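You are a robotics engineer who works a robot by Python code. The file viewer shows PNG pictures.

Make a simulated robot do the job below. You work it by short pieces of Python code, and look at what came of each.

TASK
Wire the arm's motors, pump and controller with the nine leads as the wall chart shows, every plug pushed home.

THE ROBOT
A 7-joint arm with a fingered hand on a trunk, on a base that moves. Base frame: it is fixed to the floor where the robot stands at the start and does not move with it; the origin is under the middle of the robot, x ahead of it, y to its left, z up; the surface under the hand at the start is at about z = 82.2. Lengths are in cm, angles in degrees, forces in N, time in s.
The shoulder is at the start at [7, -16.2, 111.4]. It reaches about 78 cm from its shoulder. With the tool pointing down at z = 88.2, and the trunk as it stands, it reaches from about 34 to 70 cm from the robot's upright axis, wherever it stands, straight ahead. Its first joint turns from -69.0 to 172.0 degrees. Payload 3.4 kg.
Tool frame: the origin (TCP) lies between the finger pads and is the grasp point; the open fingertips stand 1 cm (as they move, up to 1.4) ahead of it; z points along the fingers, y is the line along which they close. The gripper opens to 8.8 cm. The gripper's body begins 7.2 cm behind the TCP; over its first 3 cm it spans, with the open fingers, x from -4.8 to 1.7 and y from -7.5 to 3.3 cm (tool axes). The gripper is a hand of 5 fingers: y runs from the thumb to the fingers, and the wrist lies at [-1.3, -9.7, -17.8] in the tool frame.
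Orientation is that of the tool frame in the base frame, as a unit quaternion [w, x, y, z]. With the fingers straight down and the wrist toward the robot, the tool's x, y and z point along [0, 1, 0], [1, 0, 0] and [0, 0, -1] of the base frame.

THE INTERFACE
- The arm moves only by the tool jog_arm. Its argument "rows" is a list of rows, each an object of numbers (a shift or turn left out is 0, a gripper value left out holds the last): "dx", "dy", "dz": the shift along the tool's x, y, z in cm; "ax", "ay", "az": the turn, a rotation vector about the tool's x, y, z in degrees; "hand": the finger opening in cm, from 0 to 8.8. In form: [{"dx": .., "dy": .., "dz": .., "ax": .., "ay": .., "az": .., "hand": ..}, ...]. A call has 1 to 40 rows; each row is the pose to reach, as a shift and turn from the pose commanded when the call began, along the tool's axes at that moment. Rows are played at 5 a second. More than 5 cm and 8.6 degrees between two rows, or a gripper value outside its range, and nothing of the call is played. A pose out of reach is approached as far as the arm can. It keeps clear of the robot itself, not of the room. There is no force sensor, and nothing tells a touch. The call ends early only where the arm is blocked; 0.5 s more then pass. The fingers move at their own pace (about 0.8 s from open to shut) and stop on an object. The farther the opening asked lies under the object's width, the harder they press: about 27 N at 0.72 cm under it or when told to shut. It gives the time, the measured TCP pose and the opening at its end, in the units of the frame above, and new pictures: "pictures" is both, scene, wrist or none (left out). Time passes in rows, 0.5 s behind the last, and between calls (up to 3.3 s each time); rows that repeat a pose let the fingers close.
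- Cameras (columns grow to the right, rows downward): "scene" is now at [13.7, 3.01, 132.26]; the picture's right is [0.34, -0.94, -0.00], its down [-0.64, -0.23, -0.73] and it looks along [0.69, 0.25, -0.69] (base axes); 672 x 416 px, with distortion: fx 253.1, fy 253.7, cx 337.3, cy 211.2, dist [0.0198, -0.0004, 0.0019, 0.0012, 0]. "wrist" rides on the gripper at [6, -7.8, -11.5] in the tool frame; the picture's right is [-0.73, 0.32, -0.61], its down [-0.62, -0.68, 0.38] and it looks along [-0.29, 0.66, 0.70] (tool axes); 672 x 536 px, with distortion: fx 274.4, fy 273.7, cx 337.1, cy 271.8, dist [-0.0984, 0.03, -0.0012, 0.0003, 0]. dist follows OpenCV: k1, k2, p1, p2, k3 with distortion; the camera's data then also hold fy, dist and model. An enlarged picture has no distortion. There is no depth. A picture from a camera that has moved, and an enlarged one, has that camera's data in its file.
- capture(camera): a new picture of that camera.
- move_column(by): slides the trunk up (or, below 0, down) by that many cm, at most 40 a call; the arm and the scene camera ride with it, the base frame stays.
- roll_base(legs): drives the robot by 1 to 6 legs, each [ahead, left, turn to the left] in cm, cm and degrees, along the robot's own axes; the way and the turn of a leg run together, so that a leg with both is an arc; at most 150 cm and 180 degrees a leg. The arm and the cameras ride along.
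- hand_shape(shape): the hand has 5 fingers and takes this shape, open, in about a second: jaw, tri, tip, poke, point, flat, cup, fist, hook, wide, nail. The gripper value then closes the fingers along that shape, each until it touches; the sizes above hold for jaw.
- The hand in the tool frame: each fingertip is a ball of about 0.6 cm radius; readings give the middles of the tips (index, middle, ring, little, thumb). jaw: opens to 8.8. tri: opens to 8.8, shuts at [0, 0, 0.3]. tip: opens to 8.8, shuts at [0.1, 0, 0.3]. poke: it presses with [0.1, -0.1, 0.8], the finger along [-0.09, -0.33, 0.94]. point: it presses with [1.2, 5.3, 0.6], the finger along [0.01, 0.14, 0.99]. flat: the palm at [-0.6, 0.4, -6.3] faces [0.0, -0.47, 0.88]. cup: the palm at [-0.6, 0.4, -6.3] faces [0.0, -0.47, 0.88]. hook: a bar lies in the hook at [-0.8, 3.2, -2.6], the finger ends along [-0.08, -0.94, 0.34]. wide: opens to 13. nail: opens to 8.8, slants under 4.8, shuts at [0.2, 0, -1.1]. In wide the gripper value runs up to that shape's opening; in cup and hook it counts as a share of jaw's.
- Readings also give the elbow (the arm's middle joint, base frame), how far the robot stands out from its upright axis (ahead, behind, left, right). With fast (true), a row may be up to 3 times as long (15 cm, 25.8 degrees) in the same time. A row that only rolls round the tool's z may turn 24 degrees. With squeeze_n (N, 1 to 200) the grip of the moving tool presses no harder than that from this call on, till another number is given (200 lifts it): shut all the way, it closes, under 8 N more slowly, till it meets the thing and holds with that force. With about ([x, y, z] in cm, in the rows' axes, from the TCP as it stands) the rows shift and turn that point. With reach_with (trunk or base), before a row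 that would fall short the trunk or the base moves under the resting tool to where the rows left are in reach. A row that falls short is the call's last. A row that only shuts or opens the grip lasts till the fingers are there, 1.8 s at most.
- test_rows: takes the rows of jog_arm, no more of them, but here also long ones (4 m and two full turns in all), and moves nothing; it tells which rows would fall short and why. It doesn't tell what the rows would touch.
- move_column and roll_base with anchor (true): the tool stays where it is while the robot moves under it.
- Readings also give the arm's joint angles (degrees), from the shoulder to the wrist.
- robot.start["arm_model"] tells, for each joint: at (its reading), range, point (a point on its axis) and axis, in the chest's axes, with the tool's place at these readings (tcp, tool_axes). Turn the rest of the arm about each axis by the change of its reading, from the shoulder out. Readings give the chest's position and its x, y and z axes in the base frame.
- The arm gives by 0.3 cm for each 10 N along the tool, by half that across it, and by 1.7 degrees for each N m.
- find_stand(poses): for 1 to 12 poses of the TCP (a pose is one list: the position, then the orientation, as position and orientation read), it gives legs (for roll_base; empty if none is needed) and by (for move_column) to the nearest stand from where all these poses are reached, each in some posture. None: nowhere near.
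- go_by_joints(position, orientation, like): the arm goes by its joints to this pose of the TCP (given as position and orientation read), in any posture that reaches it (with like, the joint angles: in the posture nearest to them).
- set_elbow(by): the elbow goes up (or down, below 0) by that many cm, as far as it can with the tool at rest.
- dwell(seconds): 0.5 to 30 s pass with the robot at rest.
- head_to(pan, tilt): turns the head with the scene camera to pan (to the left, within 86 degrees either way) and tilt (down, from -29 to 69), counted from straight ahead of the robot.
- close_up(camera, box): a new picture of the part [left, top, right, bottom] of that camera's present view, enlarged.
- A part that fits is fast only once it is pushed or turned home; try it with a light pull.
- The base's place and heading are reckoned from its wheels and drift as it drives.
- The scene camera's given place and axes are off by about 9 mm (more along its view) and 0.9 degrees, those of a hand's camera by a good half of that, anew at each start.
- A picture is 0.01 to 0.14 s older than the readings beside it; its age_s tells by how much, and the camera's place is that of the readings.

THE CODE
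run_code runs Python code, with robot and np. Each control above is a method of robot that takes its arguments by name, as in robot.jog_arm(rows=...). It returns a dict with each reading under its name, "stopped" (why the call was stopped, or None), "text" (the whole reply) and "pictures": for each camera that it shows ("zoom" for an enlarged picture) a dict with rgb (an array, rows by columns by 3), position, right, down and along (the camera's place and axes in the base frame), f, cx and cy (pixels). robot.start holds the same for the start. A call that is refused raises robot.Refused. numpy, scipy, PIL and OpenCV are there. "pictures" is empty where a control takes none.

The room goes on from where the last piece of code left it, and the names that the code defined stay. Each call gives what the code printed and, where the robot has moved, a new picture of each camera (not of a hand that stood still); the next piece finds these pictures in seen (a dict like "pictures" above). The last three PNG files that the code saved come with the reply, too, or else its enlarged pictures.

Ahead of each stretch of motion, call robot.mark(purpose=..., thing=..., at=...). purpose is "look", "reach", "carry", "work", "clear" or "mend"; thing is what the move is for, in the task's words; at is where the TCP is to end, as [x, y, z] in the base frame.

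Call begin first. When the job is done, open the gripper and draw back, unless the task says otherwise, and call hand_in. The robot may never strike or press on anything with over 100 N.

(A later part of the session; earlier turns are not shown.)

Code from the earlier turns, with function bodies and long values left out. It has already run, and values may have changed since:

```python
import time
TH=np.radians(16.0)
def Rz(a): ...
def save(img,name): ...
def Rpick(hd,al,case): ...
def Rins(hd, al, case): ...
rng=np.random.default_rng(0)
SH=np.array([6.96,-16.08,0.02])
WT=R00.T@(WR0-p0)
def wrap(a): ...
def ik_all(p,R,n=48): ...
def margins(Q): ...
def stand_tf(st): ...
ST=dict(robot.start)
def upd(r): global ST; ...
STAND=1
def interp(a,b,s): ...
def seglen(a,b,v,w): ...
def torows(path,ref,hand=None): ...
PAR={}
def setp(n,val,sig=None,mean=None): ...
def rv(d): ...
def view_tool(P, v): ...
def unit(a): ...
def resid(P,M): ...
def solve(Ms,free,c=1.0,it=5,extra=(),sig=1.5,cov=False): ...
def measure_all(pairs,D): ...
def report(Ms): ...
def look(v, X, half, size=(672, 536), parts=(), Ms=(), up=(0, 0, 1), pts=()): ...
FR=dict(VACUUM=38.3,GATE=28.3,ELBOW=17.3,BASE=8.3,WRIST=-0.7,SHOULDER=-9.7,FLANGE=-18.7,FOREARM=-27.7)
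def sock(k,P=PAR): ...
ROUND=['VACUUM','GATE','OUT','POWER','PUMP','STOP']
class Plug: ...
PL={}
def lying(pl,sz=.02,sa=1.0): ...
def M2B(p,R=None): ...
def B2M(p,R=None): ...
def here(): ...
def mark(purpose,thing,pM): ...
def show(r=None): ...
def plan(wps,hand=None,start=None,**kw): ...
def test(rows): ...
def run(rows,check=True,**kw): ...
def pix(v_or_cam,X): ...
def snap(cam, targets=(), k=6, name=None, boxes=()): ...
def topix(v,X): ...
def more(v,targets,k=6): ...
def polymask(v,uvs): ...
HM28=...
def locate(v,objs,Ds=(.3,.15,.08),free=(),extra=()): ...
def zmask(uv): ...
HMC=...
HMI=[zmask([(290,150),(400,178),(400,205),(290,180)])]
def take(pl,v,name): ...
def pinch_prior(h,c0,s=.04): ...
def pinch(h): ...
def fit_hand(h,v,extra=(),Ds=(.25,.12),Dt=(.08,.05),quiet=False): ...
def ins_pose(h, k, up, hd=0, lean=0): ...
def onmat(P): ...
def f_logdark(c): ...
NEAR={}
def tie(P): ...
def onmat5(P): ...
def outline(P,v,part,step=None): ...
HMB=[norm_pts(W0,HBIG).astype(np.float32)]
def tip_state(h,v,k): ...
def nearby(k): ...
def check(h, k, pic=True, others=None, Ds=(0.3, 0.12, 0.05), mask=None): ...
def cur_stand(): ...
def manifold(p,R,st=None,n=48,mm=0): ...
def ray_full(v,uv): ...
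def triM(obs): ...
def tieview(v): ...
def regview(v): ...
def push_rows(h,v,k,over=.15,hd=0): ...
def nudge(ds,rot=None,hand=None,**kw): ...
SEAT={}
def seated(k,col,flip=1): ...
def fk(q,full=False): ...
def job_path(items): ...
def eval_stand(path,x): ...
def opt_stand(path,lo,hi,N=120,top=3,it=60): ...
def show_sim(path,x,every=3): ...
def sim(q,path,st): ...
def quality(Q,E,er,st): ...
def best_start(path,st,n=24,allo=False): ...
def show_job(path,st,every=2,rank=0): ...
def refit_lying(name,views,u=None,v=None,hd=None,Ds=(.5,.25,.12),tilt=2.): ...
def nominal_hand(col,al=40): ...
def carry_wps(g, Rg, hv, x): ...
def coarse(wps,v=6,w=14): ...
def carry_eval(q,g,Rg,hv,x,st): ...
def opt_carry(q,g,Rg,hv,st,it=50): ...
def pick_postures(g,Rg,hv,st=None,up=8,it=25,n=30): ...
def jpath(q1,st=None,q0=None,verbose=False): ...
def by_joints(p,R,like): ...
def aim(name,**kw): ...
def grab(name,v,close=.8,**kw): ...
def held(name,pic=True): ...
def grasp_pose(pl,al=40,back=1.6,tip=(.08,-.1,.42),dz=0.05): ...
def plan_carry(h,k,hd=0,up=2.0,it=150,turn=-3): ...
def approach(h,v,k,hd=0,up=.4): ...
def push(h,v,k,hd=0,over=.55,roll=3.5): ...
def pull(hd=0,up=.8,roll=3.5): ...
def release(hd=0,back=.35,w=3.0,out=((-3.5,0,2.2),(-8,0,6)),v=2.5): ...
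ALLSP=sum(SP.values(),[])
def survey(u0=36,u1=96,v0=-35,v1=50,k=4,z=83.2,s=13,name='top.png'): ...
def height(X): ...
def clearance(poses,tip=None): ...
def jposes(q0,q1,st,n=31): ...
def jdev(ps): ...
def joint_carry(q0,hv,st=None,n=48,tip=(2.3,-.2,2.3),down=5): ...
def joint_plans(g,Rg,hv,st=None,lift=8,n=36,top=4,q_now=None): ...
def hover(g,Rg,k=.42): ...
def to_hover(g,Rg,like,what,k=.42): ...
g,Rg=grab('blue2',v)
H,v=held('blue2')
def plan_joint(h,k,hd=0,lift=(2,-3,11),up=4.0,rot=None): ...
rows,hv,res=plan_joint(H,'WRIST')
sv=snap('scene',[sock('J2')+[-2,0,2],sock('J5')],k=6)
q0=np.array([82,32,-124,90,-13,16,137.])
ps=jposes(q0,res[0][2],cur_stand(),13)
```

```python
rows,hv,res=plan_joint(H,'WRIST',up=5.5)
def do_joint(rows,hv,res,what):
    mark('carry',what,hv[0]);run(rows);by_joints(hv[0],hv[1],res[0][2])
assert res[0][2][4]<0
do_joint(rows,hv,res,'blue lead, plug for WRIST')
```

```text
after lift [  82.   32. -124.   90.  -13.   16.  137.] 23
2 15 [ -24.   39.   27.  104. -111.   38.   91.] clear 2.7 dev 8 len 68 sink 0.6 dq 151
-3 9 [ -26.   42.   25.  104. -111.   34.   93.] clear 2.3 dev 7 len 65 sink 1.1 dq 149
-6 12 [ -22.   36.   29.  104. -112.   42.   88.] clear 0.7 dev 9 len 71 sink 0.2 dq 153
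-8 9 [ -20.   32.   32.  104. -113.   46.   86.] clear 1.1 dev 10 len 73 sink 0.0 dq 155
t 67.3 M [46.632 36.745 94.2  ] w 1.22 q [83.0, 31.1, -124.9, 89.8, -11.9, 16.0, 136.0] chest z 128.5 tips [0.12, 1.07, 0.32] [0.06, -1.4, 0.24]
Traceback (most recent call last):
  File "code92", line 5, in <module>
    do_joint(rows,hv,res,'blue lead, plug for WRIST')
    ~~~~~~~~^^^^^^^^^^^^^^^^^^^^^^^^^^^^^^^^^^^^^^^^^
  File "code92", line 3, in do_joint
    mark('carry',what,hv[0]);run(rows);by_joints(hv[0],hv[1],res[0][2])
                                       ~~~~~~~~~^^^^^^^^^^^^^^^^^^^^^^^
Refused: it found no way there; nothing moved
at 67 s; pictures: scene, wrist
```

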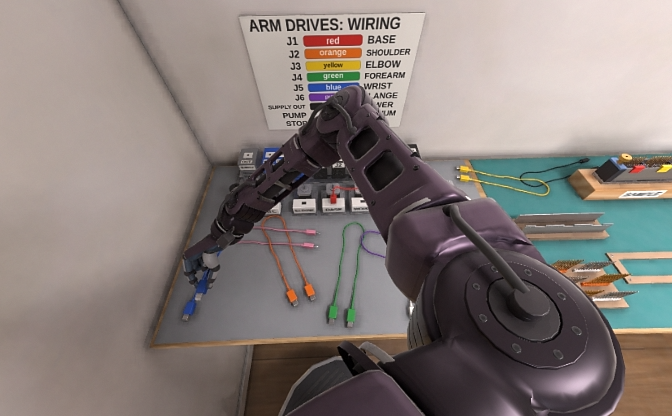

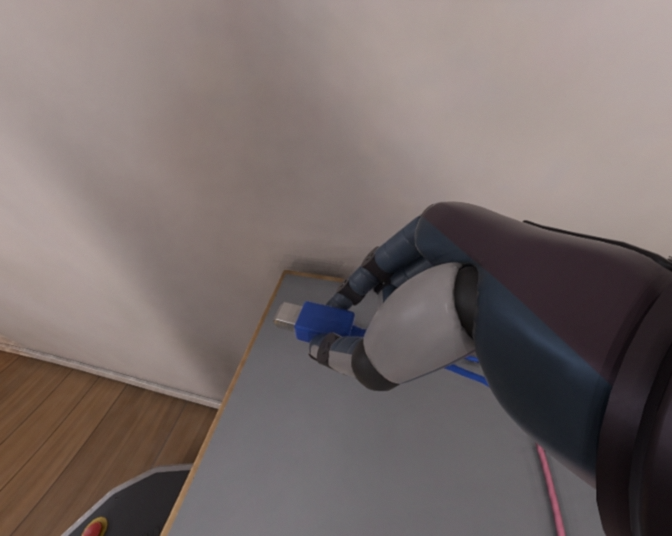

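```python
q0=np.array(ST['joint angles'])
for up,du in ((8,-2),(10,-5)):
    a=ins_pose(H,'WRIST',up);hv=(a[0]+[du,0,0],a[1]);res=joint_carry(q0,hv,cur_stand(),72,down=up+2.4)
    for r in res[:7]: print(up,round(r[0]),round(r[1]),r[2].round(),r[3])
```

```text
8 2 14 [  72.   96. -119.  113.  122.   20. -102.] clear 7.4 dev 5 len 47 sink 0.0 dq 237
8 2 15 [ 33.  95. -84. 113. 118.  24. -96.] clear 7.2 dev 4 len 46 sink 0.6 dq 231
8 0 15 [ -27.   37.   32.  113. -115.   42.   96.] clear 7.2 dev 9 len 70 sink 0.0 dq 156
8 -4 17 [ -1.  97. -53. 113. 116.  28. -91.] clear 6.4 dev 4 len 47 sink 2.1 dq 226
8 -4 12 [ -25.   34.   34.  113. -115.   46.   94.] clear 7.4 dev 10 len 73 sink 0.0 dq 158
8 -5 14 [  72.   96. -119.  113.  -58.  -20.   78.] clear 4.7 dev 6 len 47 sink 3.4 dq 64
8 -5 8 [ -30.   40.   30.  113. -115.   38.   99.] clear 7.0 dev 8 len 68 sink 0.0 dq 155
10 5 19 [  45.  100.  -95.  121.  126.   25. -105.] clear 9.7 dev 3 len 45 sink 0.0 dq 240
10 4 19 [ 22. 100. -76. 121. 122.  29. -99.] clear 9.1 dev 3 len 45 sink 0.0 dq 235
10 3 19 [  3. 102. -60. 121. 120.  33. -95.] clear 8.6 dev 3 len 45 sink 0.2 dq 230
10 3 19 [-11. 104. -49. 121. 119.  37. -91.] clear 8.1 dev 4 len 46 sink 0.5 dq 226
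10 2 19 [ -35.   38.   35.  121. -118.   41.  104.] clear 9.7 dev 11 len 70 sink 0.0 dq 159
10 -1 17 [ -32.   34.   36.  121. -118.   46.  101.] clear 9.7 dev 12 len 72 sink 0.0 dq 160
10 -2 11 [ -44.   48.   32.  121. -122.   29.  116.] clear 8.3 dev 8 len 63 sink 0.0 dq 156
at 67 s; pictures: none, as the robot has not moved
```

```python
a=ins_pose(H,'WRIST',8);hv=(a[0]+[-2,0,0],a[1]);mark('carry','blue lead, plug for WRIST',hv[0])
for like in ([-27,37,32,113,-115,42,96],[72,96,-119,113,-58,-20,78]):
    try: by_joints(hv[0],hv[1],like);break
    except robot.Refused as e: print(like,e)
```

```text
[-27, 37, 32, 113, -115, 42, 96] it found no way there; nothing moved
[72, 96, -119, 113, -58, -20, 78] it found no way there; nothing moved
at 67 s; pictures: scene, wrist
```

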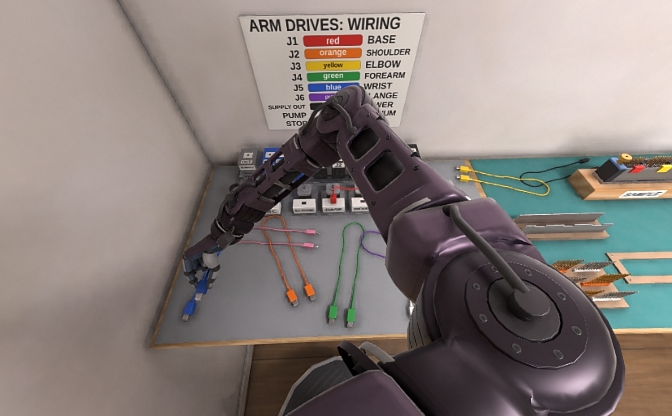

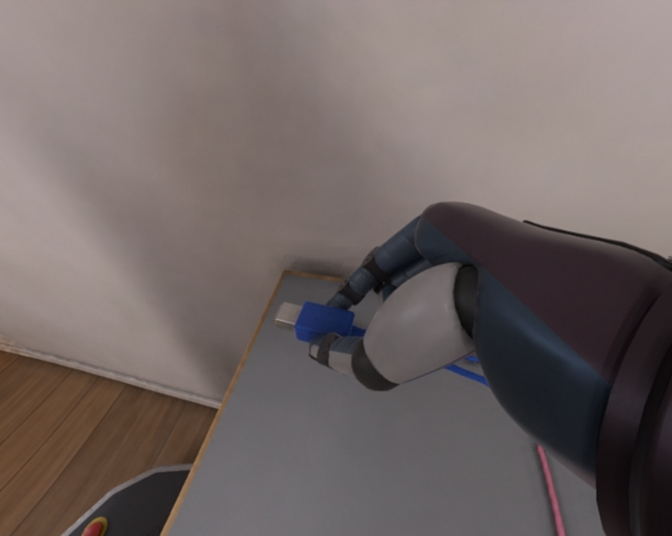

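```python
src=r'''
def via_wps(a,b,x):
    # two free points between the poses a and b; each: shift (3), turn (3), share of the main turn
    out=[]
    for s,y in ((1/3,x[:7]),(2/3,x[7:])):
        out.append((interp(a,b,s)[0]+y[:3]*6,rv(y[3:6]*15)@interp(a,b,np.clip(s+y[6]*.2,0,1.1))[1]))
    return out
def path_cost(q,start,pre,post,tail,x,st,tip,goal=18,nins=0):
    a=pre[-1] if pre else start;wps=list(pre)+via_wps(a,post[0],x)+list(post)
    ps=[start]+coarse([start]+wps);Q,E,er=sim(q,ps+list(tail),st);m=quality(Q,E,er,st)
    if nins:
        sl=slice(len(ps)-1,len(ps)+nins);m[sl]=np.minimum(m[sl],np.minimum(np.abs(Q[sl,1]-90)+10,np.abs(Q[sl,5])+7))
    T=np.array([p for p,R in ps]);far=(np.linalg.norm(T-T[0],axis=1)>5)&(np.linalg.norm(T-T[-1],axis=1)>5)
    c=clearance(ps,tip)[far].min() if far.any() else 9
    L=sum(seglen(a,b,3.2,7) for a,b in zip(ps[:-1],ps[1:]));mm=m[1:].min()
    return max(0,goal-mm)+np.maximum(0,goal-m[1:]).mean()*.5+L*.5+4*max(0,3.5-c)+.25*(x**2).sum(),mm,c,Q,wps
def opt_path(q,start,pre,post,tail,st=None,tip=None,gens=18,pop=24,nins=0,sig=1.,goal=18):
    st=st or cur_stand();f=lambda x:path_cost(q,start,pre,post,tail,x,st,tip,goal,nins)
    mu=np.zeros(14);mu[[2,9]]=.3;best=(f(mu),mu.copy());sd=np.full(14,sig)
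    if best[0][1]>goal and best[0][2]>3.5: return best
    for g_ in range(gens):
        X=mu+rng.normal(size=(pop,14))*sd;X[0]=best[1];r=[f(x) for x in X];o=np.argsort([a[0] for a in r])
        if r[o[0]][0]<best[0][0]: best=(r[o[0]],X[o[0]].copy())
        el=X[o[:pop//4]];sd=.65*sd+.35*np.sqrt(((el-mu)**2).mean(0))*.95;mu=el.mean(0)
    return best
def ins_tail(hv,down):
    R=hv[1];ins=hv[0]-[0,0,down];return [(ins,R),(ins,rv(5*unit(np.cross(R[:,1],[0,0,1])))@R),(ins-R[:,2]*5,R),(ins-R[:,2]*10,R)]
def plan_carry(h,k,hd=0,up=2.0,lift=5.5,turn=-1,back=2.5,over=2.5,**kw):
    hv=ins_pose(h,k,up,hd,lean=turn);t,R=here();Z=Rz(np.radians(hd))
    pre=[(t+[0,0,lift],R)] if lift else [];post=[(hv[0]+Z@np.array([-back,0,over]),hv[1]),hv]
    (c,m,cl,Q,wps),x=opt_path(np.array(ST['joint angles']),(t,R),pre,post,ins_tail(hv,up+2.4),tip=(2.3,-.2,2.3),nins=2,**kw)
    rows=plan(wps,v=3.2,w=7);print('margin',round(m),'clear %.1f'%cl,'x',x.round(1),'\nend',Q[-4].round(),len(rows),test(rows));print([p.round(0).tolist() for p,R in wps]);return rows,hv
'''
exec(src);open('plan.py','a').write(src)
t0=time.time();rows,hv=plan_carry(H,'WRIST',lift=0,back=5,gens=30,pop=32);print(time.time()-t0)
```

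```text
margin 19 clear 6.1 x [ 0.2  0.2 -0.2  1.1  0.7  0.4 -0.5  0.3 -0.2 -0.1  2.   0.2  0.1 -0.5] 
end [-14.  71. -31.  90.  90.  15. -82.] 21 every row is in reach
[[55.0, 26.0, 93.0], [63.0, 10.0, 93.0], [69.0, -1.0, 93.0], [74.0, -1.0, 91.0]]
64.71612596511841
at 67 s; pictures: scene, wrist
```

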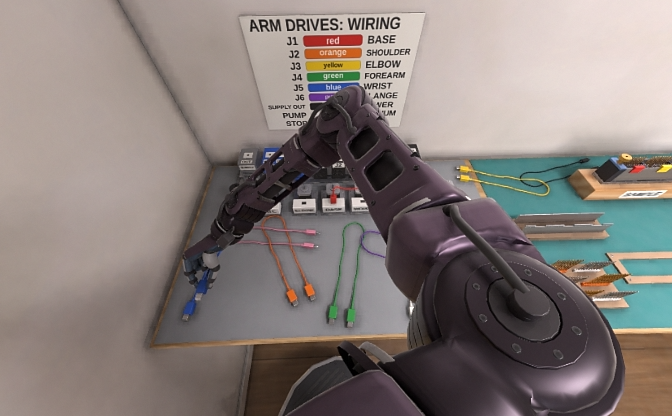

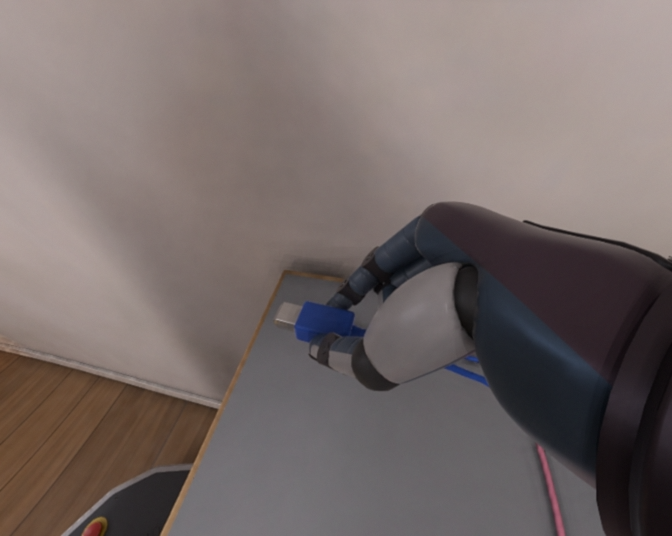

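```python
def rows2poses(rows,start=None):
    t,R=start or here();return [(t+R@np.array([r['dx'],r['dy'],r['dz']]),R@rv([r['ax'],r['ay'],r['az']])) for r in rows]
def verify(rows,tail,pr=True):
    ps=rows2poses(rows);fine=[]
    for a,b in zip([here()]+ps[:-1],ps): fine+=[interp(a,b,.5),b]
    Q,E,er=sim(ST['joint angles'],fine+list(tail),cur_stand())
    if pr:
        for q in Q[1::6]: print('  ',q.round())
    print('end',Q[-len(tail)-1].round(),'margin',margins(Q).min().round(),'max step',np.abs(np.diff(Q[:len(fine)],axis=0)).max().round())
    t=test(torows(ps+list(tail),here()));print(t);return 'every row' in t
if verify(rows,ins_tail(hv,4.4)):
    mark('carry','blue lead, plug for WRIST',hv[0]);run(rows,check=False)
```

```text
[  82.   33. -124.   90.  -13.   17.  134.]
   [  71.   50. -111.   91.  -17.   24.  114.]
   [ 56.  66. -95.  96. -14.  24.  89.]
   [ 23.  78. -66. 102.  12.  21.  44.]
   [ -5.  86. -45. 106.  54.  20. -11.]
   [-12.  91. -44. 112.  99.  25. -69.]
   [-11.  87. -44. 106. 111.  28. -93.]
   [ -7.  73. -44.  87.  80.  24. -67.]
end [ -9.  83. -42.  99. 105.  22. -88.] margin 23.0 max step 11.0
every row is in reach
t 72.7 M [73.664 -0.758 91.14 ] w 1.26 q [-7.5, 84.2, -43.4, 99.9, 107.0, 22.6, -89.1] chest z 128.44 tips [0.15, 1.04, 0.36] [-0.01, -1.29, 0.21]
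at 73 s; pictures: scene, wrist
```

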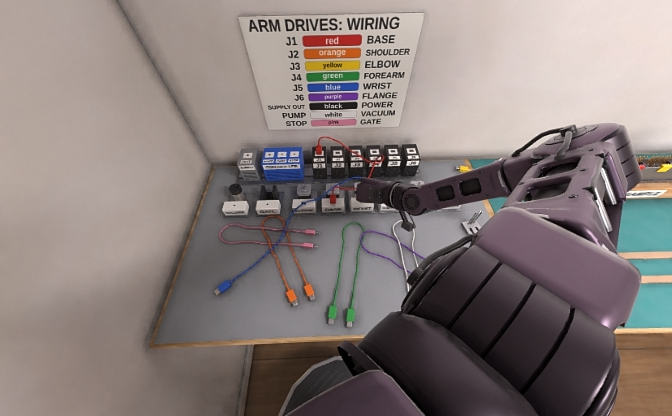

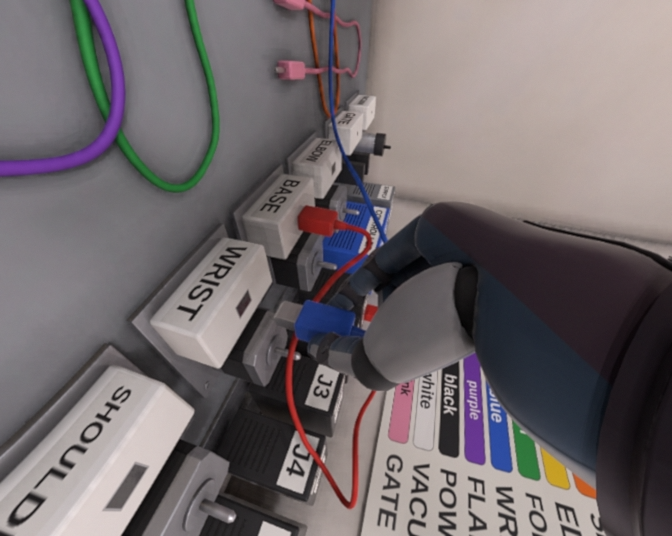

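```python
seated('BASE','red')
v=check(H,'WRIST')
assert abs(v['tip'][2]-2)<1 and np.abs(v['tip'][:2]).max()<1.5
mark('carry','blue lead, plug for WRIST',ins_pose(H,'WRIST',.4)[0])
approach(H,v,'WRIST')
```

```text
in hand: pinch [ 0.156 -0.172  0.349] tip [ 2.417 -0.286  2.081] axis [ 0.793 -0.04   0.608] alpha 37.4 wide [-0.014 -0.999 -0.048] sd [0.006 0.012 0.02  0.901 0.306 0.616]
w30_ n 100 med 0.24 in 0.97 vn [0. 0. 0. 0. 0. 0.]
w30_ n 225 med 0.25 in 0.95 vn [-0.097  0.049  0.028  0.011  0.06  -0.038]
tip - WRIST [-0.329 -0.157  2.3  ] lean (tip towards u,v) deg [-2.2  0.3] twist -1.6
t 73.9 M [73.812 -0.511 89.05 ] w 1.26 q [-3.1, 79.8, -48.2, 95.0, 98.6, 23.6, -85.7] chest z 128.57 tips [0.15, 1.04, 0.36] [-0.01, -1.29, 0.21]
at 74 s; pictures: scene, wrist, a.png
```

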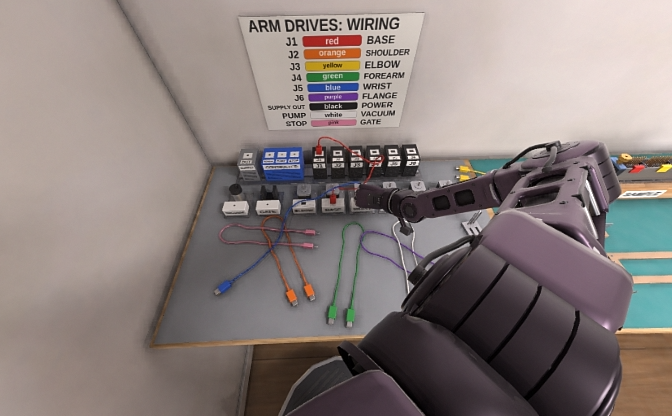

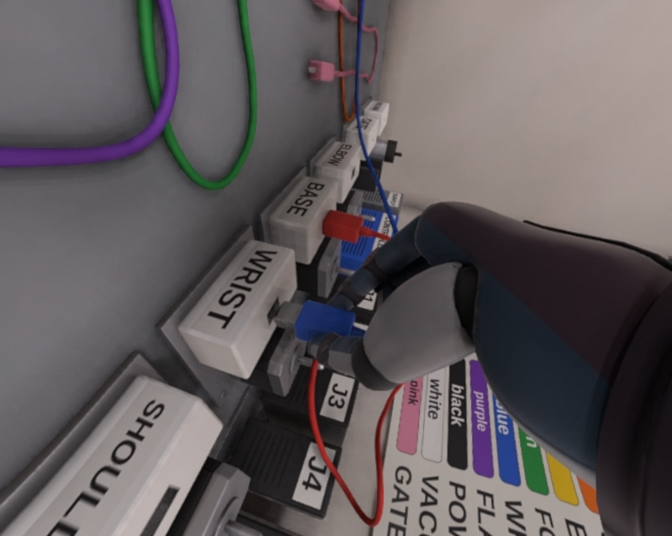

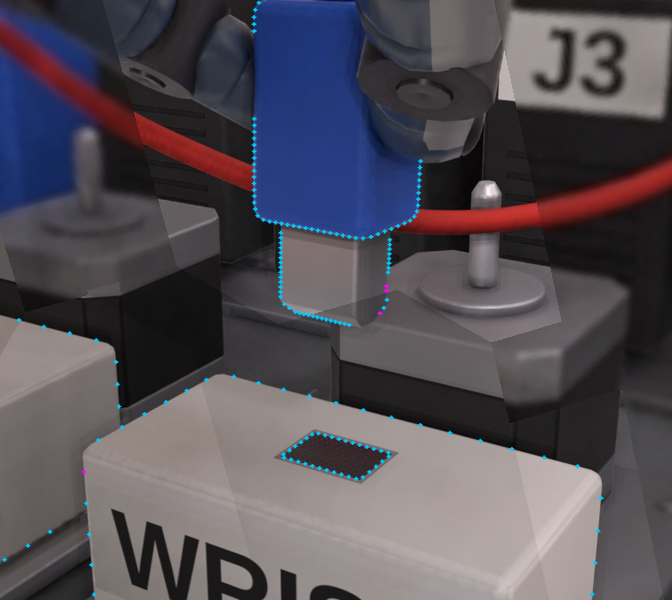

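```python
v=check(H,'WRIST')
```

```text
in hand: pinch [ 0.152 -0.178  0.34 ] tip [ 2.399 -0.297  2.09 ] axis [ 0.788 -0.042  0.614] alpha 37.9 wide [-0.02  -0.999 -0.042] sd [0.007 0.013 0.02  0.88  0.317 0.62 ]
w31_ n 96 med 0.21 in 0.95 vn [0. 0. 0. 0. 0. 0.]
w31_ n 191 med 0.36 in 0.93 vn [-0.052 -0.052  0.034 -0.077  0.01  -0.055]
tip - WRIST [ 0.02  -0.003  0.307] lean (tip towards u,v) deg [ 0.6 -0.2] twist 0.5
at 74 s; pictures: a.png
```

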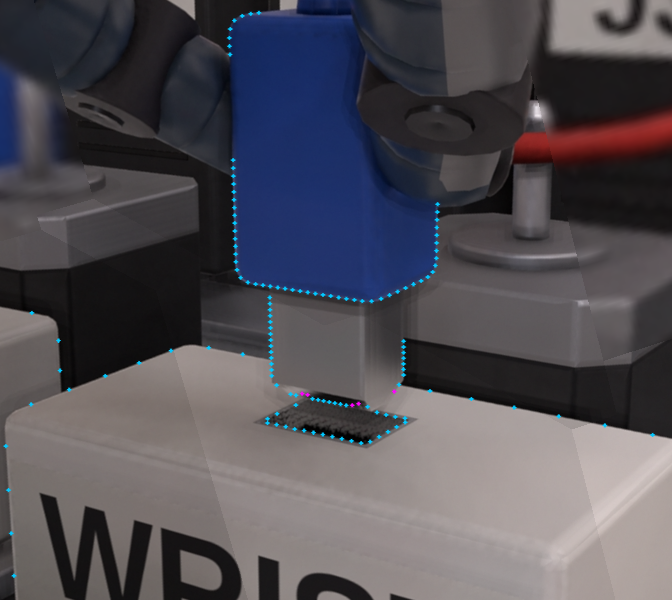

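```python
src=r'''
def push(h,v,k,hd=0,over=1.15,roll=5.):
    s=view_tool(PAR,v);l=PAR[h.dn][3];ax=Rz(np.radians(hd))@np.array([1.,0,0]);p=[]
    for z in np.r_[.15,np.linspace(-.2,-l-over,7)]:
        a,R=ins_pose(h,k,z,hd);f=np.clip((-z-.55)/(l+over*.7-.55),0,1);p.append((a,rv(ax*roll*f)@R))
    return run(torows(p,s))
def along(h,c0): return float((pinch(h)-c0)@h.local()[1][:,0])
'''
exec(src);open('hand.py','a').write(src)
c0=pinch(H)
mark('work','blue lead, plug into WRIST',ins_pose(H,'WRIST',-1.25)[0])
push(H,v,'WRIST')
```

```text
t 76.0 M [73.711 -0.532 86.86 ] w 1.35 q [-2.2, 74.7, -49.7, 87.5, 83.1, 26.9, -69.5] chest z 128.47 tips [0.1, 0.85, 0.16] [-0.13, -1.1, 0.06]
at 76 s; pictures: scene, wrist
```

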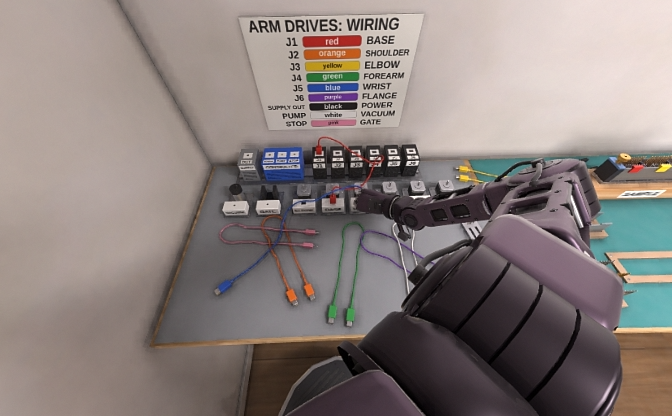

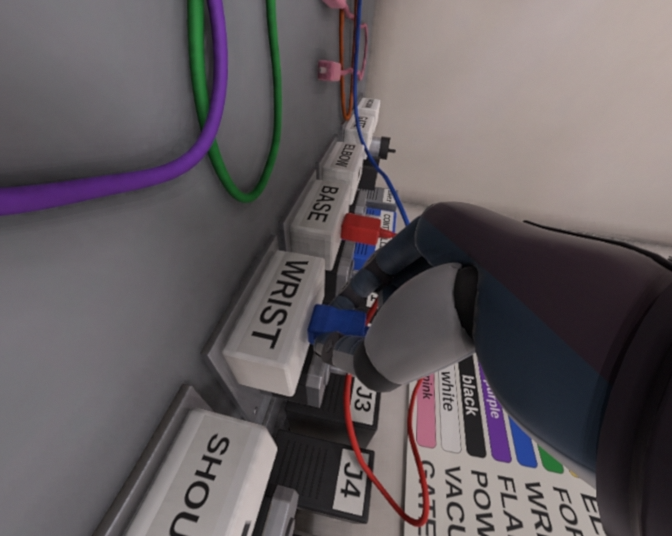

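```python
v=check(H,'WRIST',tip=False);print(along(H,c0))
```

```text
in hand: pinch [ 0.063 -0.143  0.278] tip [ 2.114 -0.329  2.248] axis [ 0.72  -0.065  0.691] alpha 43.8 wide [-0.033 -0.998 -0.06 ] sd [0.068 0.058 0.073 2.583 3.003 2.659]
w32_ n 16 med 0.43 in 0.88 vn [0. 0. 0. 0. 0. 0.]
w32_ n 128 med 0.36 in 0.94 vn [-0.024 -0.031 -0.016 -0.029 -0.041 -0.049]
tip - WRIST [ 0.298  0.217 -1.756] lean (tip towards u,v) deg [6.3 3.5] twist -0.4
-0.10930663529174385
at 76 s; pictures: a.png
```

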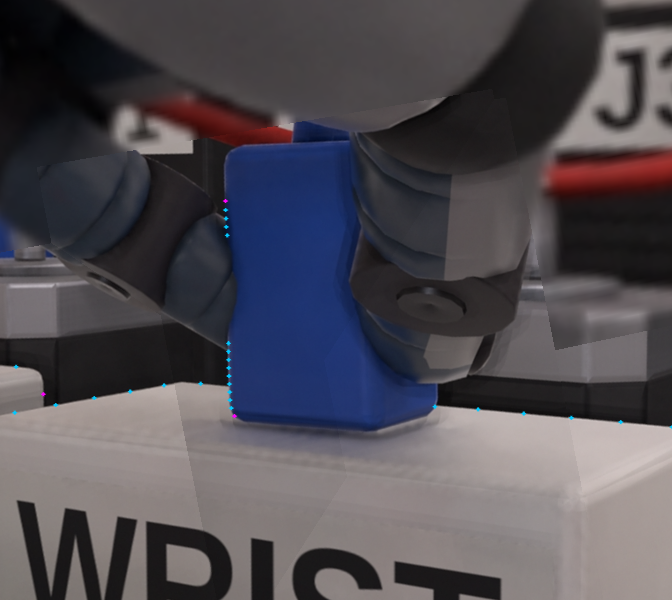

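```python
src=r'''
RSEAT=np.array([[0,0,-1],[0,-1,0],[-1,0,0.]]).T
def seatfit(v,k,col,hd=0,h=None,quiet=False):
    best=None
    for z0 in (0.0,.35,.7):
        P=Plug('in_'+k,col,sock(k)+[0,0,z0],Rz(np.radians(hd))@RSEAT,'M',sig=[.06,.06,.6,3,3,3 if k not in ROUND else 8])
        for D in (.25,.12,.05):
            Mb=measure_all([(v,P.body)],D)
            if Mb: solve(Mb,[P.pn],c=2,it=3)
        n=(abs(resid(PAR,Mb[0]))<1.2).sum() if Mb else 0
        if best is None or n>best[0]+2: best=(n,PAR[P.pn].copy(),Mb,P)
        if n>45: break
    n,par,Mb,P=best;PAR[P.pn]=par;SEAT[k]=P;p,R=P.local();d=p-sock(k)
    if not quiet: print('%s: gap %.3f'%(k,d[2]),'off',d[:2],'lean',np.degrees(R[:2,0]).round(1),'points',n)
    if h is not None:
        t,Rt=view_tool(PAR,v);h.R0=Rt.T@R;PAR[h.pn][:]=np.r_[Rt.T@(p-t),0,0,0]
    return d[2],Mb
def seatcheck(h,k,hd=0,v=None,pic=True):
    s=sock(k)
    if v is None:
        tg=[s+[0,0,1.3]]+([s+[-1,3,-1.5],s+[-1,-3,-1.5]] if k in FR else [s+[-3,0,-.5]])+[sock(j)+[-1.5,0,-.7] for j in nearby(k) if j!=k]
        v=snap('wrist',tg);v['mask']=HMC+HMI+HMB
    v['hide']=[seated(k,h.col).body]
    Ms=locate(v,sum([NEAR[j] for j in nearby(k)],[]),(.3,.12,.05));v['hide']=[]
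    v['gap'],Mb=seatfit(v,k,h.col,hd,h)
    if pic: save(look(v,s+[0,0,1.2],3.0,(560,500),Ms=Ms+Mb),'a.png')
    return v
'''
exec(src);open('check.py','a').write(src)
v=seatcheck(H,'WRIST',v=v);print(along(H,c0))
```

```text
w32_ n 128 med 0.36 in 0.94 vn [-0.024 -0.031 -0.016 -0.029 -0.041 -0.049]
WRIST: gap -0.010 off [-0.01   0.025] lean [-0.  -1.1] points 49
-0.6311341540003811
at 76 s; pictures: a.png
```

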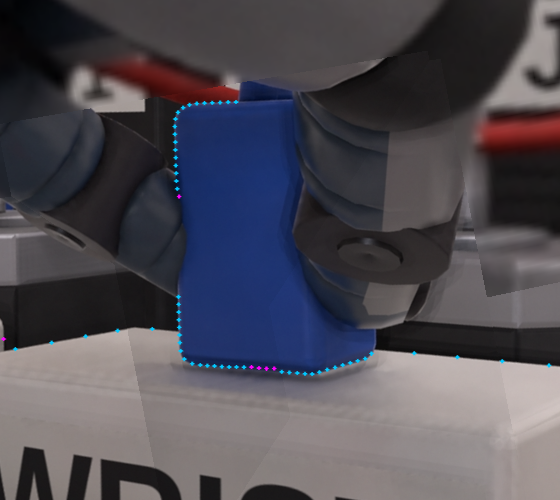

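```python
def pull_len(h,c0,v,over=1.15):
    arm=over+v['gap']+along(h,c0);return max(.3,arm*1.35+.22)
up=pull_len(H,c0,v);print(up)
mark('work','blue lead, light pull at WRIST',here()[0]+[0,0,.3])
pull(up=up,roll=5.5);c1=pinch(H)
```

```text
0.906677518812809
t 77.2 M [73.834 -0.611 87.19 ] w 1.22 q [-3.0, 76.5, -47.5, 91.8, 96.7, 21.9, -85.4] chest z 128.4 tips [0.21, 0.82, 0.16] [0.39, -1.18, 0.16]
at 77 s; pictures: scene, wrist
```

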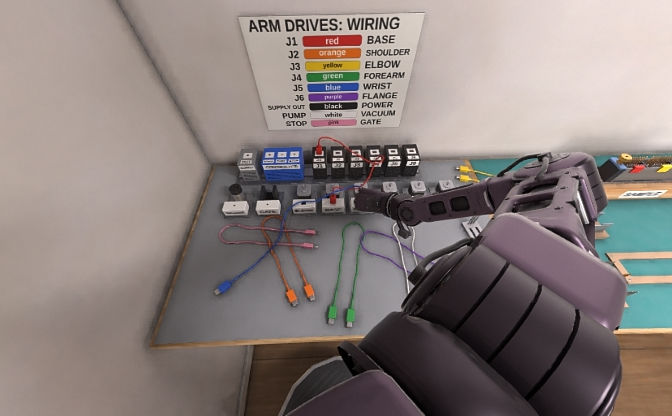

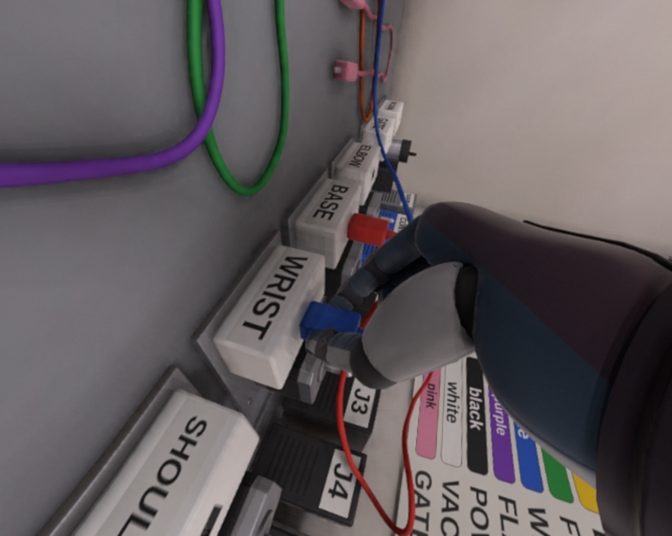

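```python
v=seatcheck(H,'WRIST');print(along(H,c1))
```

```text
w33_ n 150 med 0.39 in 0.95 vn [-0.002 -0.015  0.017 -0.045 -0.055 -0.059]
WRIST: gap -0.000 off [-0.023 -0.014] lean [-0.1  0.7] points 51
0.33960097203886846
at 77 s; pictures: a.png
```

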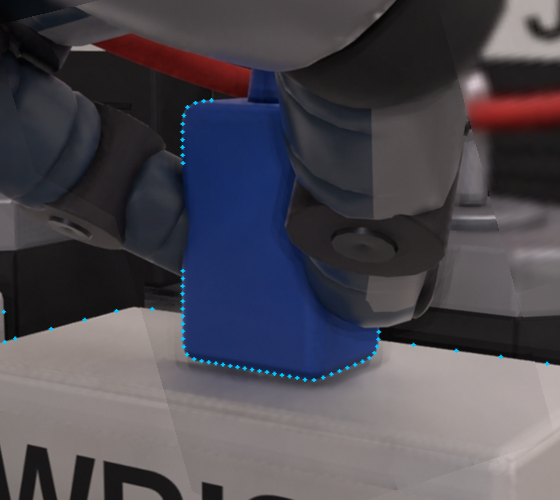

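```python
mark('clear','blue lead, plug in WRIST',here()[0]+[-9,0,7])
release(back=.25,out=((-3.5,0,2.4),(-9,0,7)))
```

```text
t 80.2 M [64.777 -0.512 94.15 ] w 3.12 q [-13.3, 94.3, -52.8, 121.7, 117.5, 44.0, -102.7] chest z 128.51 tips [-0.01, 2.16, 0.28] [0.03, -2.25, 0.28]
at 80 s; pictures: scene, wrist
```

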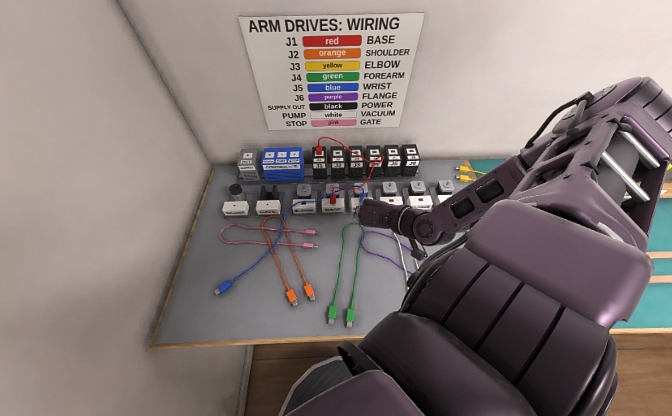

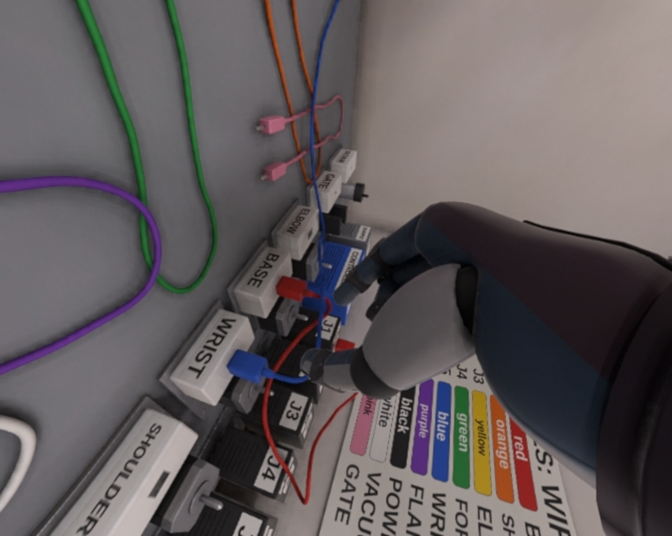

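```python
sv=survey(v0=-15,u1=90)
```

```text
s34_ n 1326 med 0.06 in 0.97 vn [-0.002 -0.017 -0.016  0.008  0.001  0.02 ]
at 80 s; pictures: top.png
```

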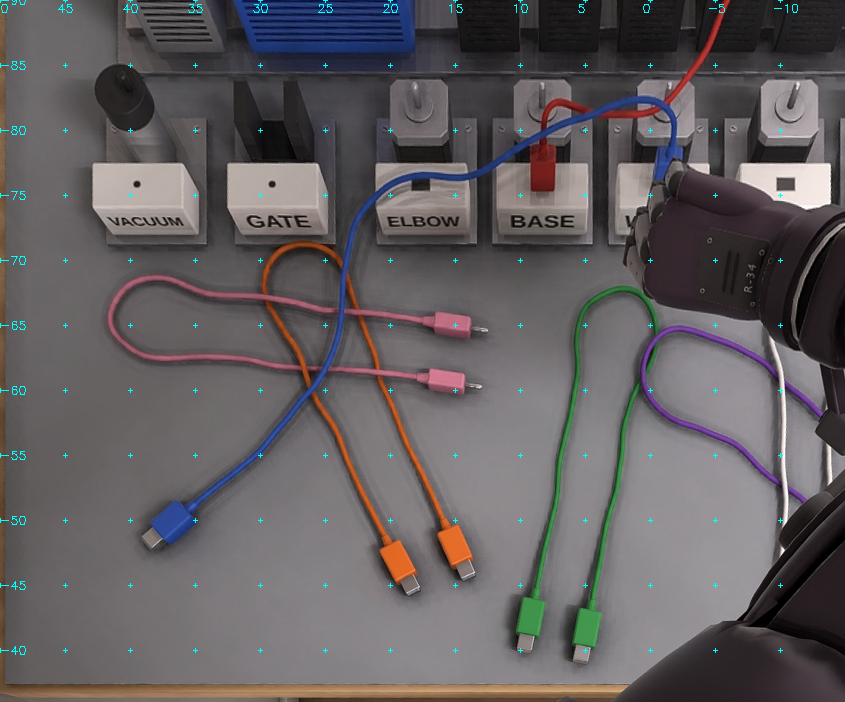

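```python
src=r'''
def plan_pick(g,Rg,k,col,hd=0,st=None,q_now=None,n=36,top=3,back=4,gens=8,pop=16):
    st=st or cur_stand();Rs,o=stand_tf(st);hp=hover(g,Rg);Q,E=ik_all(Rs.T@(hp-o),Rs.T@Rg,n);res=[];q_now=np.array(ST['joint angles'] if q_now is None else q_now)
    hv=ins_pose(nominal_hand(col),k,2.,hd);Z=Rz(np.radians(hd));pre=[(g+[0,0,5.5],Rg)];post=[(hv[0]+Z@np.array([-back,0,2.5]),hv[1]),hv];tail=ins_tail(hv,4.4);x0=np.zeros(14);x0[[2,9]]=.3
    if len(Q)==0: print('out of reach');return []
    for i in np.where((margins(Q)>8)&(E[:,2]+st[3]>102))[0]:
        Qd,Ed,er=sim(Q[i],[(g+[0,0,2.5],Rg),(g,Rg)],st);m=quality(Qd,Ed,er,st).min()
        if m<8: continue
        c=path_cost(Qd[-1],(g,Rg),pre,post,tail,x0,st,(2.3,-.2,2.3),18,2);res.append([min(c[0],90)+np.abs(Q[i]-q_now).sum()/40+max(0,15-m),m,Q[i],Qd[-1],c])
    res.sort(key=lambda t:t[0]);res=res[:top]
    for r in res:
        if r[4][1]<15:
            r[4]=opt_path(r[3],(g,Rg),pre,post,tail,st,(2.3,-.2,2.3),gens,pop,2)[0];r[0]=r[4][0]+np.abs(r[2]-q_now).sum()/40+max(0,15-r[1])
    res.sort(key=lambda t:t[0])
    for r in res:
        ps=jposes(q_now,r[2],st);print('cost %.0f pick margin %.0f'%(r[0],r[1]),r[2].round(),'carry margin %.0f'%r[4][1],r[4][3][-4].round(),'| transit clear %.1f dev %.0f len %.0f sink %.1f'%(clearance(ps).min(),*jdev(ps)))
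    return res
'''
exec(src);open('plan.py','a').write(src)
Mr=refit_lying('blue1',[sv],49.15,37.85,127,Ds=(.5,.3,.15,.08))
g,Rg=grasp_pose(PL['blue1'])
t0=time.time();res=plan_pick(g,Rg,'J5','blue',back=7);print(time.time()-t0)
```

```text
blue1 at [49.033 37.855 82.899] heading 131.2 pitch 0.1 roll -0.2 n 97 med 0.10 in 1.00
cost 39 pick margin 30 [ 46.  45. -90. 107.   4. -30. 113.] carry margin 5 [  59.   65. -131.   32.   59.   48.   -8.] | transit clear 2.3 dev 9 len 43 sink 2.3
cost 39 pick margin 13 [ 19.  37. -51. 107.  26. -38.  68.] carry margin 5 [ 20.  60. -18.  32. -39.  44.  23.] | transit clear 3.6 dev 6 len 40 sink 1.0
cost 47 pick margin 8 [ 12.  32. -41. 107.  30. -42.  57.] carry margin 5 [ 20.  60. -18.  32. -39.  44.  23.] | transit clear 4.0 dev 5 len 40 sink 0.6
48.9518461227417
at 80 s; pictures: none, as the robot has not moved
```

```python
src=r'''
def sscore(p,R,st,ins):
    Rs,o=stand_tf(st);a=Rs.T@(p-o);b=Rs.T@R;Q,E=ik_all(a,b,24)
    if len(Q)==0: return -50-(np.linalg.norm(a+b@WT-SH)-57)
    Ew=E@Rs.T+o;m=np.minimum.reduce([margins(Q),3*(Ew[:,2]-100),3*(np.hypot(E[:,0]-2,E[:,1])-18),3*(44-Ew[:,1]),(100-Q[:,1])*1.5,(Q[:,3]-20)])
    if ins: m=np.minimum(m,np.abs(Q[:,5])*1.5+5)
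    m=np.sort(m.reshape(4,-1).max(0))[::-1];return m[:3].mean()
def find(poses,lo,hi,N=400,show=4):
    lo=np.array(lo,float);hi=np.array(hi,float);f=lambda st:min(sscore(p,R,st,i) for p,R,i in poses)
    res=sorted([(f(st),st) for st in rng.uniform(lo,hi,(N,4))],key=lambda t:-t[0]);out=[]
    for s,st in res[:show]:
        for k in range(80):
            s2=np.clip(st+rng.normal(size=4)*[1.5,3,5,2.5],lo,hi);v=f(s2)
            if v>s: s,st=v,s2
        out.append((s,st));print(round(s),st.round(),[int(sscore(p,R,st,i)) for p,R,i in poses])
    return out
def PK(u,v,h): return (np.array([u,v,84.5]),Rpick(h,40,'A'),0)
def IN(k,hd=0): return (sock(k)+[0,0,2.5],Rins(hd,39,'A'),1)
'''
exec(src);open('plan.py','a').write(src)
find([PK(50,37,131),IN('J5'),PK(43,9,169),PK(42,5,169),IN('FOREARM'),IN('J4'),PK(52,-22,-115),PK(48,-20,-115),IN('FLANGE'),IN('J6')],(12,-25,-10,112),(22,15,70,142));print()
_=find([PK(50,37,131),IN('J5'),PK(43,9,169),PK(42,5,169),IN('FOREARM'),IN('J4'),IN('FLANGE'),IN('J6')],(12,-25,-10,112),(22,15,70,142))
```

```text
24 [ 22. -10.  67. 141.] [26, 39, 54, 53, 24, 42, 24, 29, 23, 30]
23 [ 22.  -9.  67. 142.] [24, 33, 56, 53, 23, 39, 24, 29, 24, 22]
23 [ 22.  -8.  63. 142.] [24, 33, 55, 55, 23, 39, 23, 27, 25, 22]
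22 [ 22.  -4.  58. 140.] [29, 36, 52, 50, 23, 43, 21, 25, 25, 24]

30 [ 17.  -3.  38. 132.] [29, 38, 37, 36, 30, 33, 32, 30]
26 [ 20. -11.  59. 137.] [25, 39, 43, 47, 26, 37, 27, 39]
30 [ 22.   1.  32. 136.] [30, 40, 40, 42, 36, 36, 41, 31]
30 [ 22.  -1.  41. 137.] [30, 41, 43, 45, 29, 38, 34, 33]
at 80 s; pictures: none, as the robot has not moved
```

```python
for st in [(22,-7,60,140),(21,-3,45,137)]:
    print(st);res=plan_pick(g,Rg,'J5','blue',st=st,back=7,top=2,gens=6)
```

```text
(22, -7, 60, 140)
cost 24 pick margin 26 [ 13.  22. -46.  79.  -6. -26.  93.] carry margin 21 [ -6.  69. -60.  56. -97. -39. 130.] | transit clear 4.5 dev 5 len 43 sink 0.1
cost 25 pick margin 28 [ 18.  25. -57.  79. -12. -27. 108.] carry margin 20 [  7.  71. -81.  56. -88. -45. 130.] | transit clear 3.9 dev 7 len 44 sink 0.7
(21, -3, 45, 137)
cost 23 pick margin 19 [  9.  12. -40.  85.  14. -32.  57.] carry margin 21 [ -7.  43.  12.  59. -64.  28.  34.] | transit clear 4.4 dev 3 len 48 sink 0.2
cost 24 pick margin 23 [ 14.  16. -49.  85.   9. -31.  70.] carry margin 23 [   7.   67.  -52.   59. -130.  -24.  144.] | transit clear 4.1 dev 5 len 49 sink 0.5
at 80 s; pictures: none, as the robot has not moved
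```

```python
src=r'''
def leg_to(u,v,hd):
    x,y,h=ST['robot x, y, heading'];tb=M2B([u,v,0]);d=Rz(np.radians(h)).T@(tb-[x,y,0]);th=np.radians(wrap(hd+np.degrees(TH)+PAR['st%d'%STAND][2]-h))
    k=1 if abs(th)<1e-6 else (th/2)/np.sin(th/2);a=k*(Rz(-th/2)@d);return [float(a[0]),float(a[1]),float(np.degrees(th))]
def new_stand():
    global STAND
    setp('st%d'%(STAND+1),PAR['st%d'%STAND],[1.5,1.5,1.5]);STAND+=1
def relocate(v,parts=None,Ds=(1.0,.5,.25,.1)):
    v['hide']=[p.body for p in SEAT.values()]
    Ms=locate(v,parts or ALLSP,Ds,free=['st%d'%v['stand']]);v['hide']=[];print('stand',PAR['st%d'%v['stand']]);return Ms
'''
exec(src);open('move.py','a').write(src)
mark('reach','blue lead, second plug',hover(g,Rg))
upd(robot.move_column(by=11.5))
lg=leg_to(22,-7,60);print(lg)
upd(robot.roll_base(legs=[lg]));new_stand();show()
upd(robot.head_to(pan=-52,tilt=60));print(cur_stand())
```

```text
[-5.265699266298134, -14.843634602538268, 20.183521712880832]
t 84.1 M [ 72.26    3.383 105.47 ] w 3.12 q [-12.9, 94.9, -53.2, 122.2, 117.7, 44.0, -102.6] chest z 139.74 tips [-0.01, 2.16, 0.28] [0.03, -2.25, 0.28]
(np.float64(22.21262800723435), np.float64(-7.718014089445945), np.float64(59.516478287119156), np.float64(139.68))
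at 85 s; pictures: scene, wrist
```

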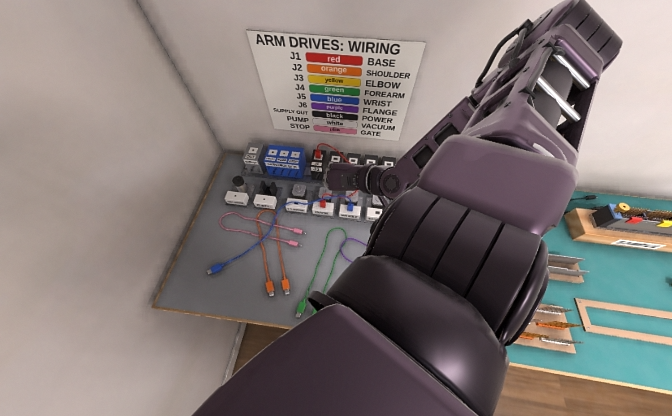

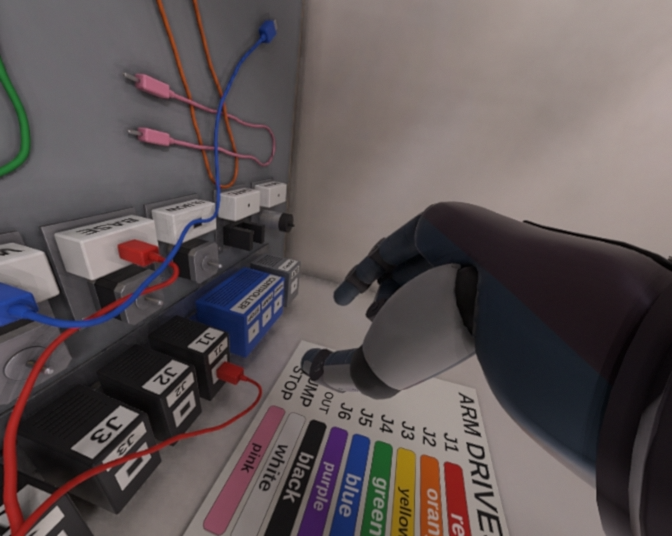

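```python
sv=snap('scene',[sock('VACUUM'),sock('ELBOW'),sock('PUMP'),[49,37,83]],k=6)
Ma=relocate(sv)
v=snap('wrist',[sock(k)+[-2,0,-.5] for k in ('J1','J2','J3','PUMP')]+[sock(k)+[-.5,0,-1] for k in ('ELBOW','GATE','BASE')],k=5);v['mask']=[polymask(v,HM28)]
Mb=relocate(v,sum(NEAR.values(),[]),(.4,.2,.08))
solve(Ma+Mb,['st%d'%STAND,'vn_'+v['name'],'vn_'+sv['name']]);report(Ma+Mb);print(PAR['st%d'%STAND],cur_stand())
Mr=refit_lying('blue1',[sv],Ds=(.3,.15,.08))
g,Rg=grasp_pose(PL['blue1']);res=plan_pick(g,Rg,'J5','blue',back=7,top=3,gens=5)
```

```text
s35_ n 851 med 0.13 in 0.91 vn [-0.     0.001  0.003  0.032  0.    -0.003]
stand [-0.644  0.806  0.91 ]
w36_ n 787 med 0.09 in 1.00 vn [-0.     0.     0.102  0.04   0.039 -0.002]
stand [-0.707  0.816  0.894]
s35_ n 851 med 0.12 in 0.91 vn [ 0.024 -0.001 -0.01   0.021 -0.018 -0.021]
w36_ n 787 med 0.09 in 1.00 vn [-0.014  0.001  0.102  0.041  0.039  0.002]
[-0.693  0.817  0.896] (np.float64(21.98151727604598), np.float64(-7.491430685872025), np.float64(59.40422449995386), np.float64(139.68))
blue1 at [49.036 37.864 82.899] heading 131.1 pitch 0.0 roll -0.3 n 97 med 0.11 in 1.00
cost 24 pick margin 26 [ 14.  21. -47.  79.  -5. -26.  91.] carry margin 20 [ -5.  70. -60.  57. -96. -38. 128.] | transit clear 4.5 dev 5 len 44 sink 0.2
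cost 25 pick margin 28 [ 18.  25. -57.  79. -11. -27. 106.] carry margin 19 [  8.  71. -81.  57. -87. -43. 128.] | transit clear 3.8 dev 7 len 45 sink 0.8
cost 26 pick margin 31 [ 24.  27. -67.  79. -16. -29. 121.] carry margin 19 [  20.   71. -100.   57.  -81.  -48.  129.] | transit clear 3.0 dev 9 len 47 sink 1.6
at 85 s; pictures: 439_zoom.png, 440_zoom.png, 441_zoom.png
```

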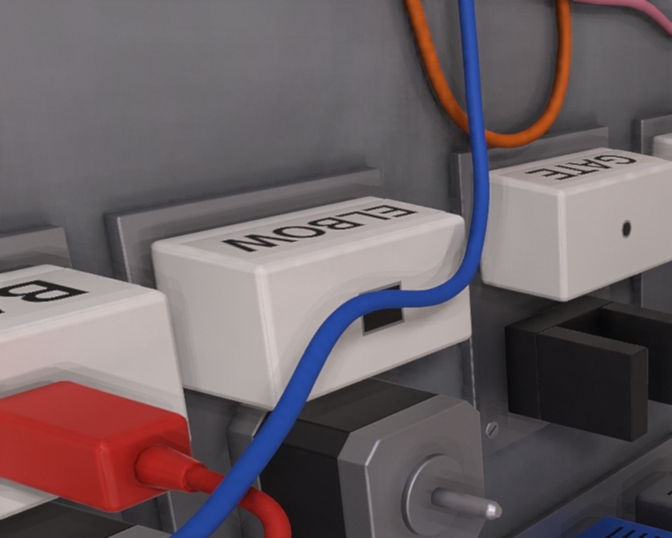

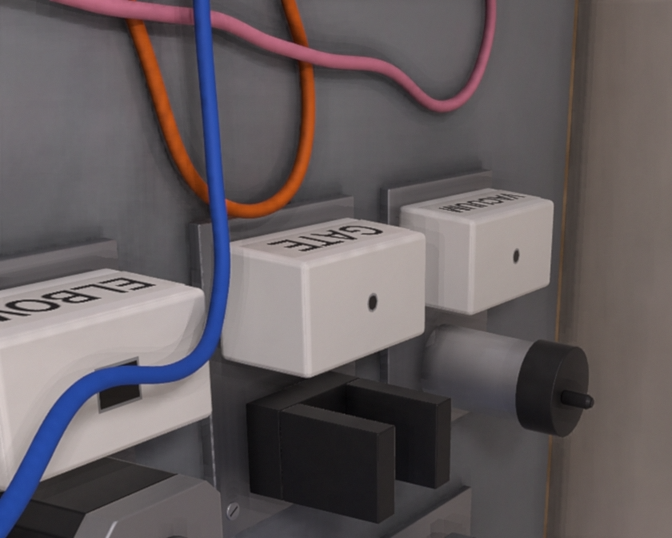

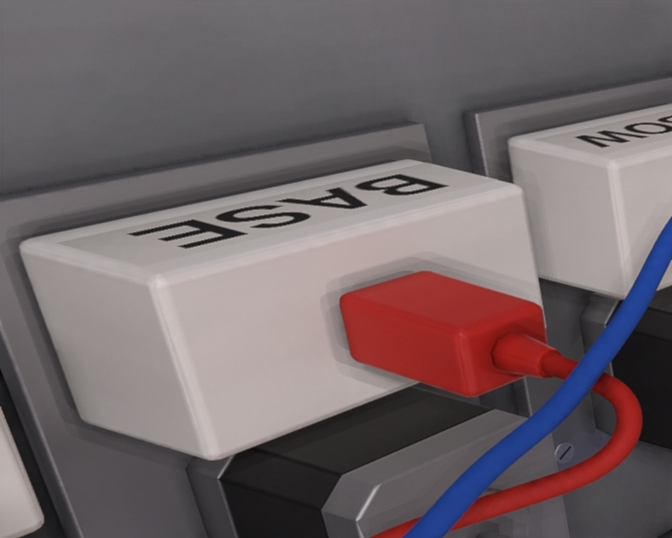

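```python
to_hover(g,Rg,res[0][2],'blue lead, second plug')
```

```text
[ 14.  21. -47.  79.  -5. -26.  91.] clear 4.5 dev,len,sink [ 5.1 43.5  0.2]
t 89.3 M [48.604 33.396 89.22 ] w 3.12 q [11.5, 20.1, -43.1, 79.7, -2.3, -26.5, 86.2] chest z 139.59 tips [-0.01, 2.16, 0.28] [0.03, -2.25, 0.28]
at 89 s; pictures: scene, wrist
```

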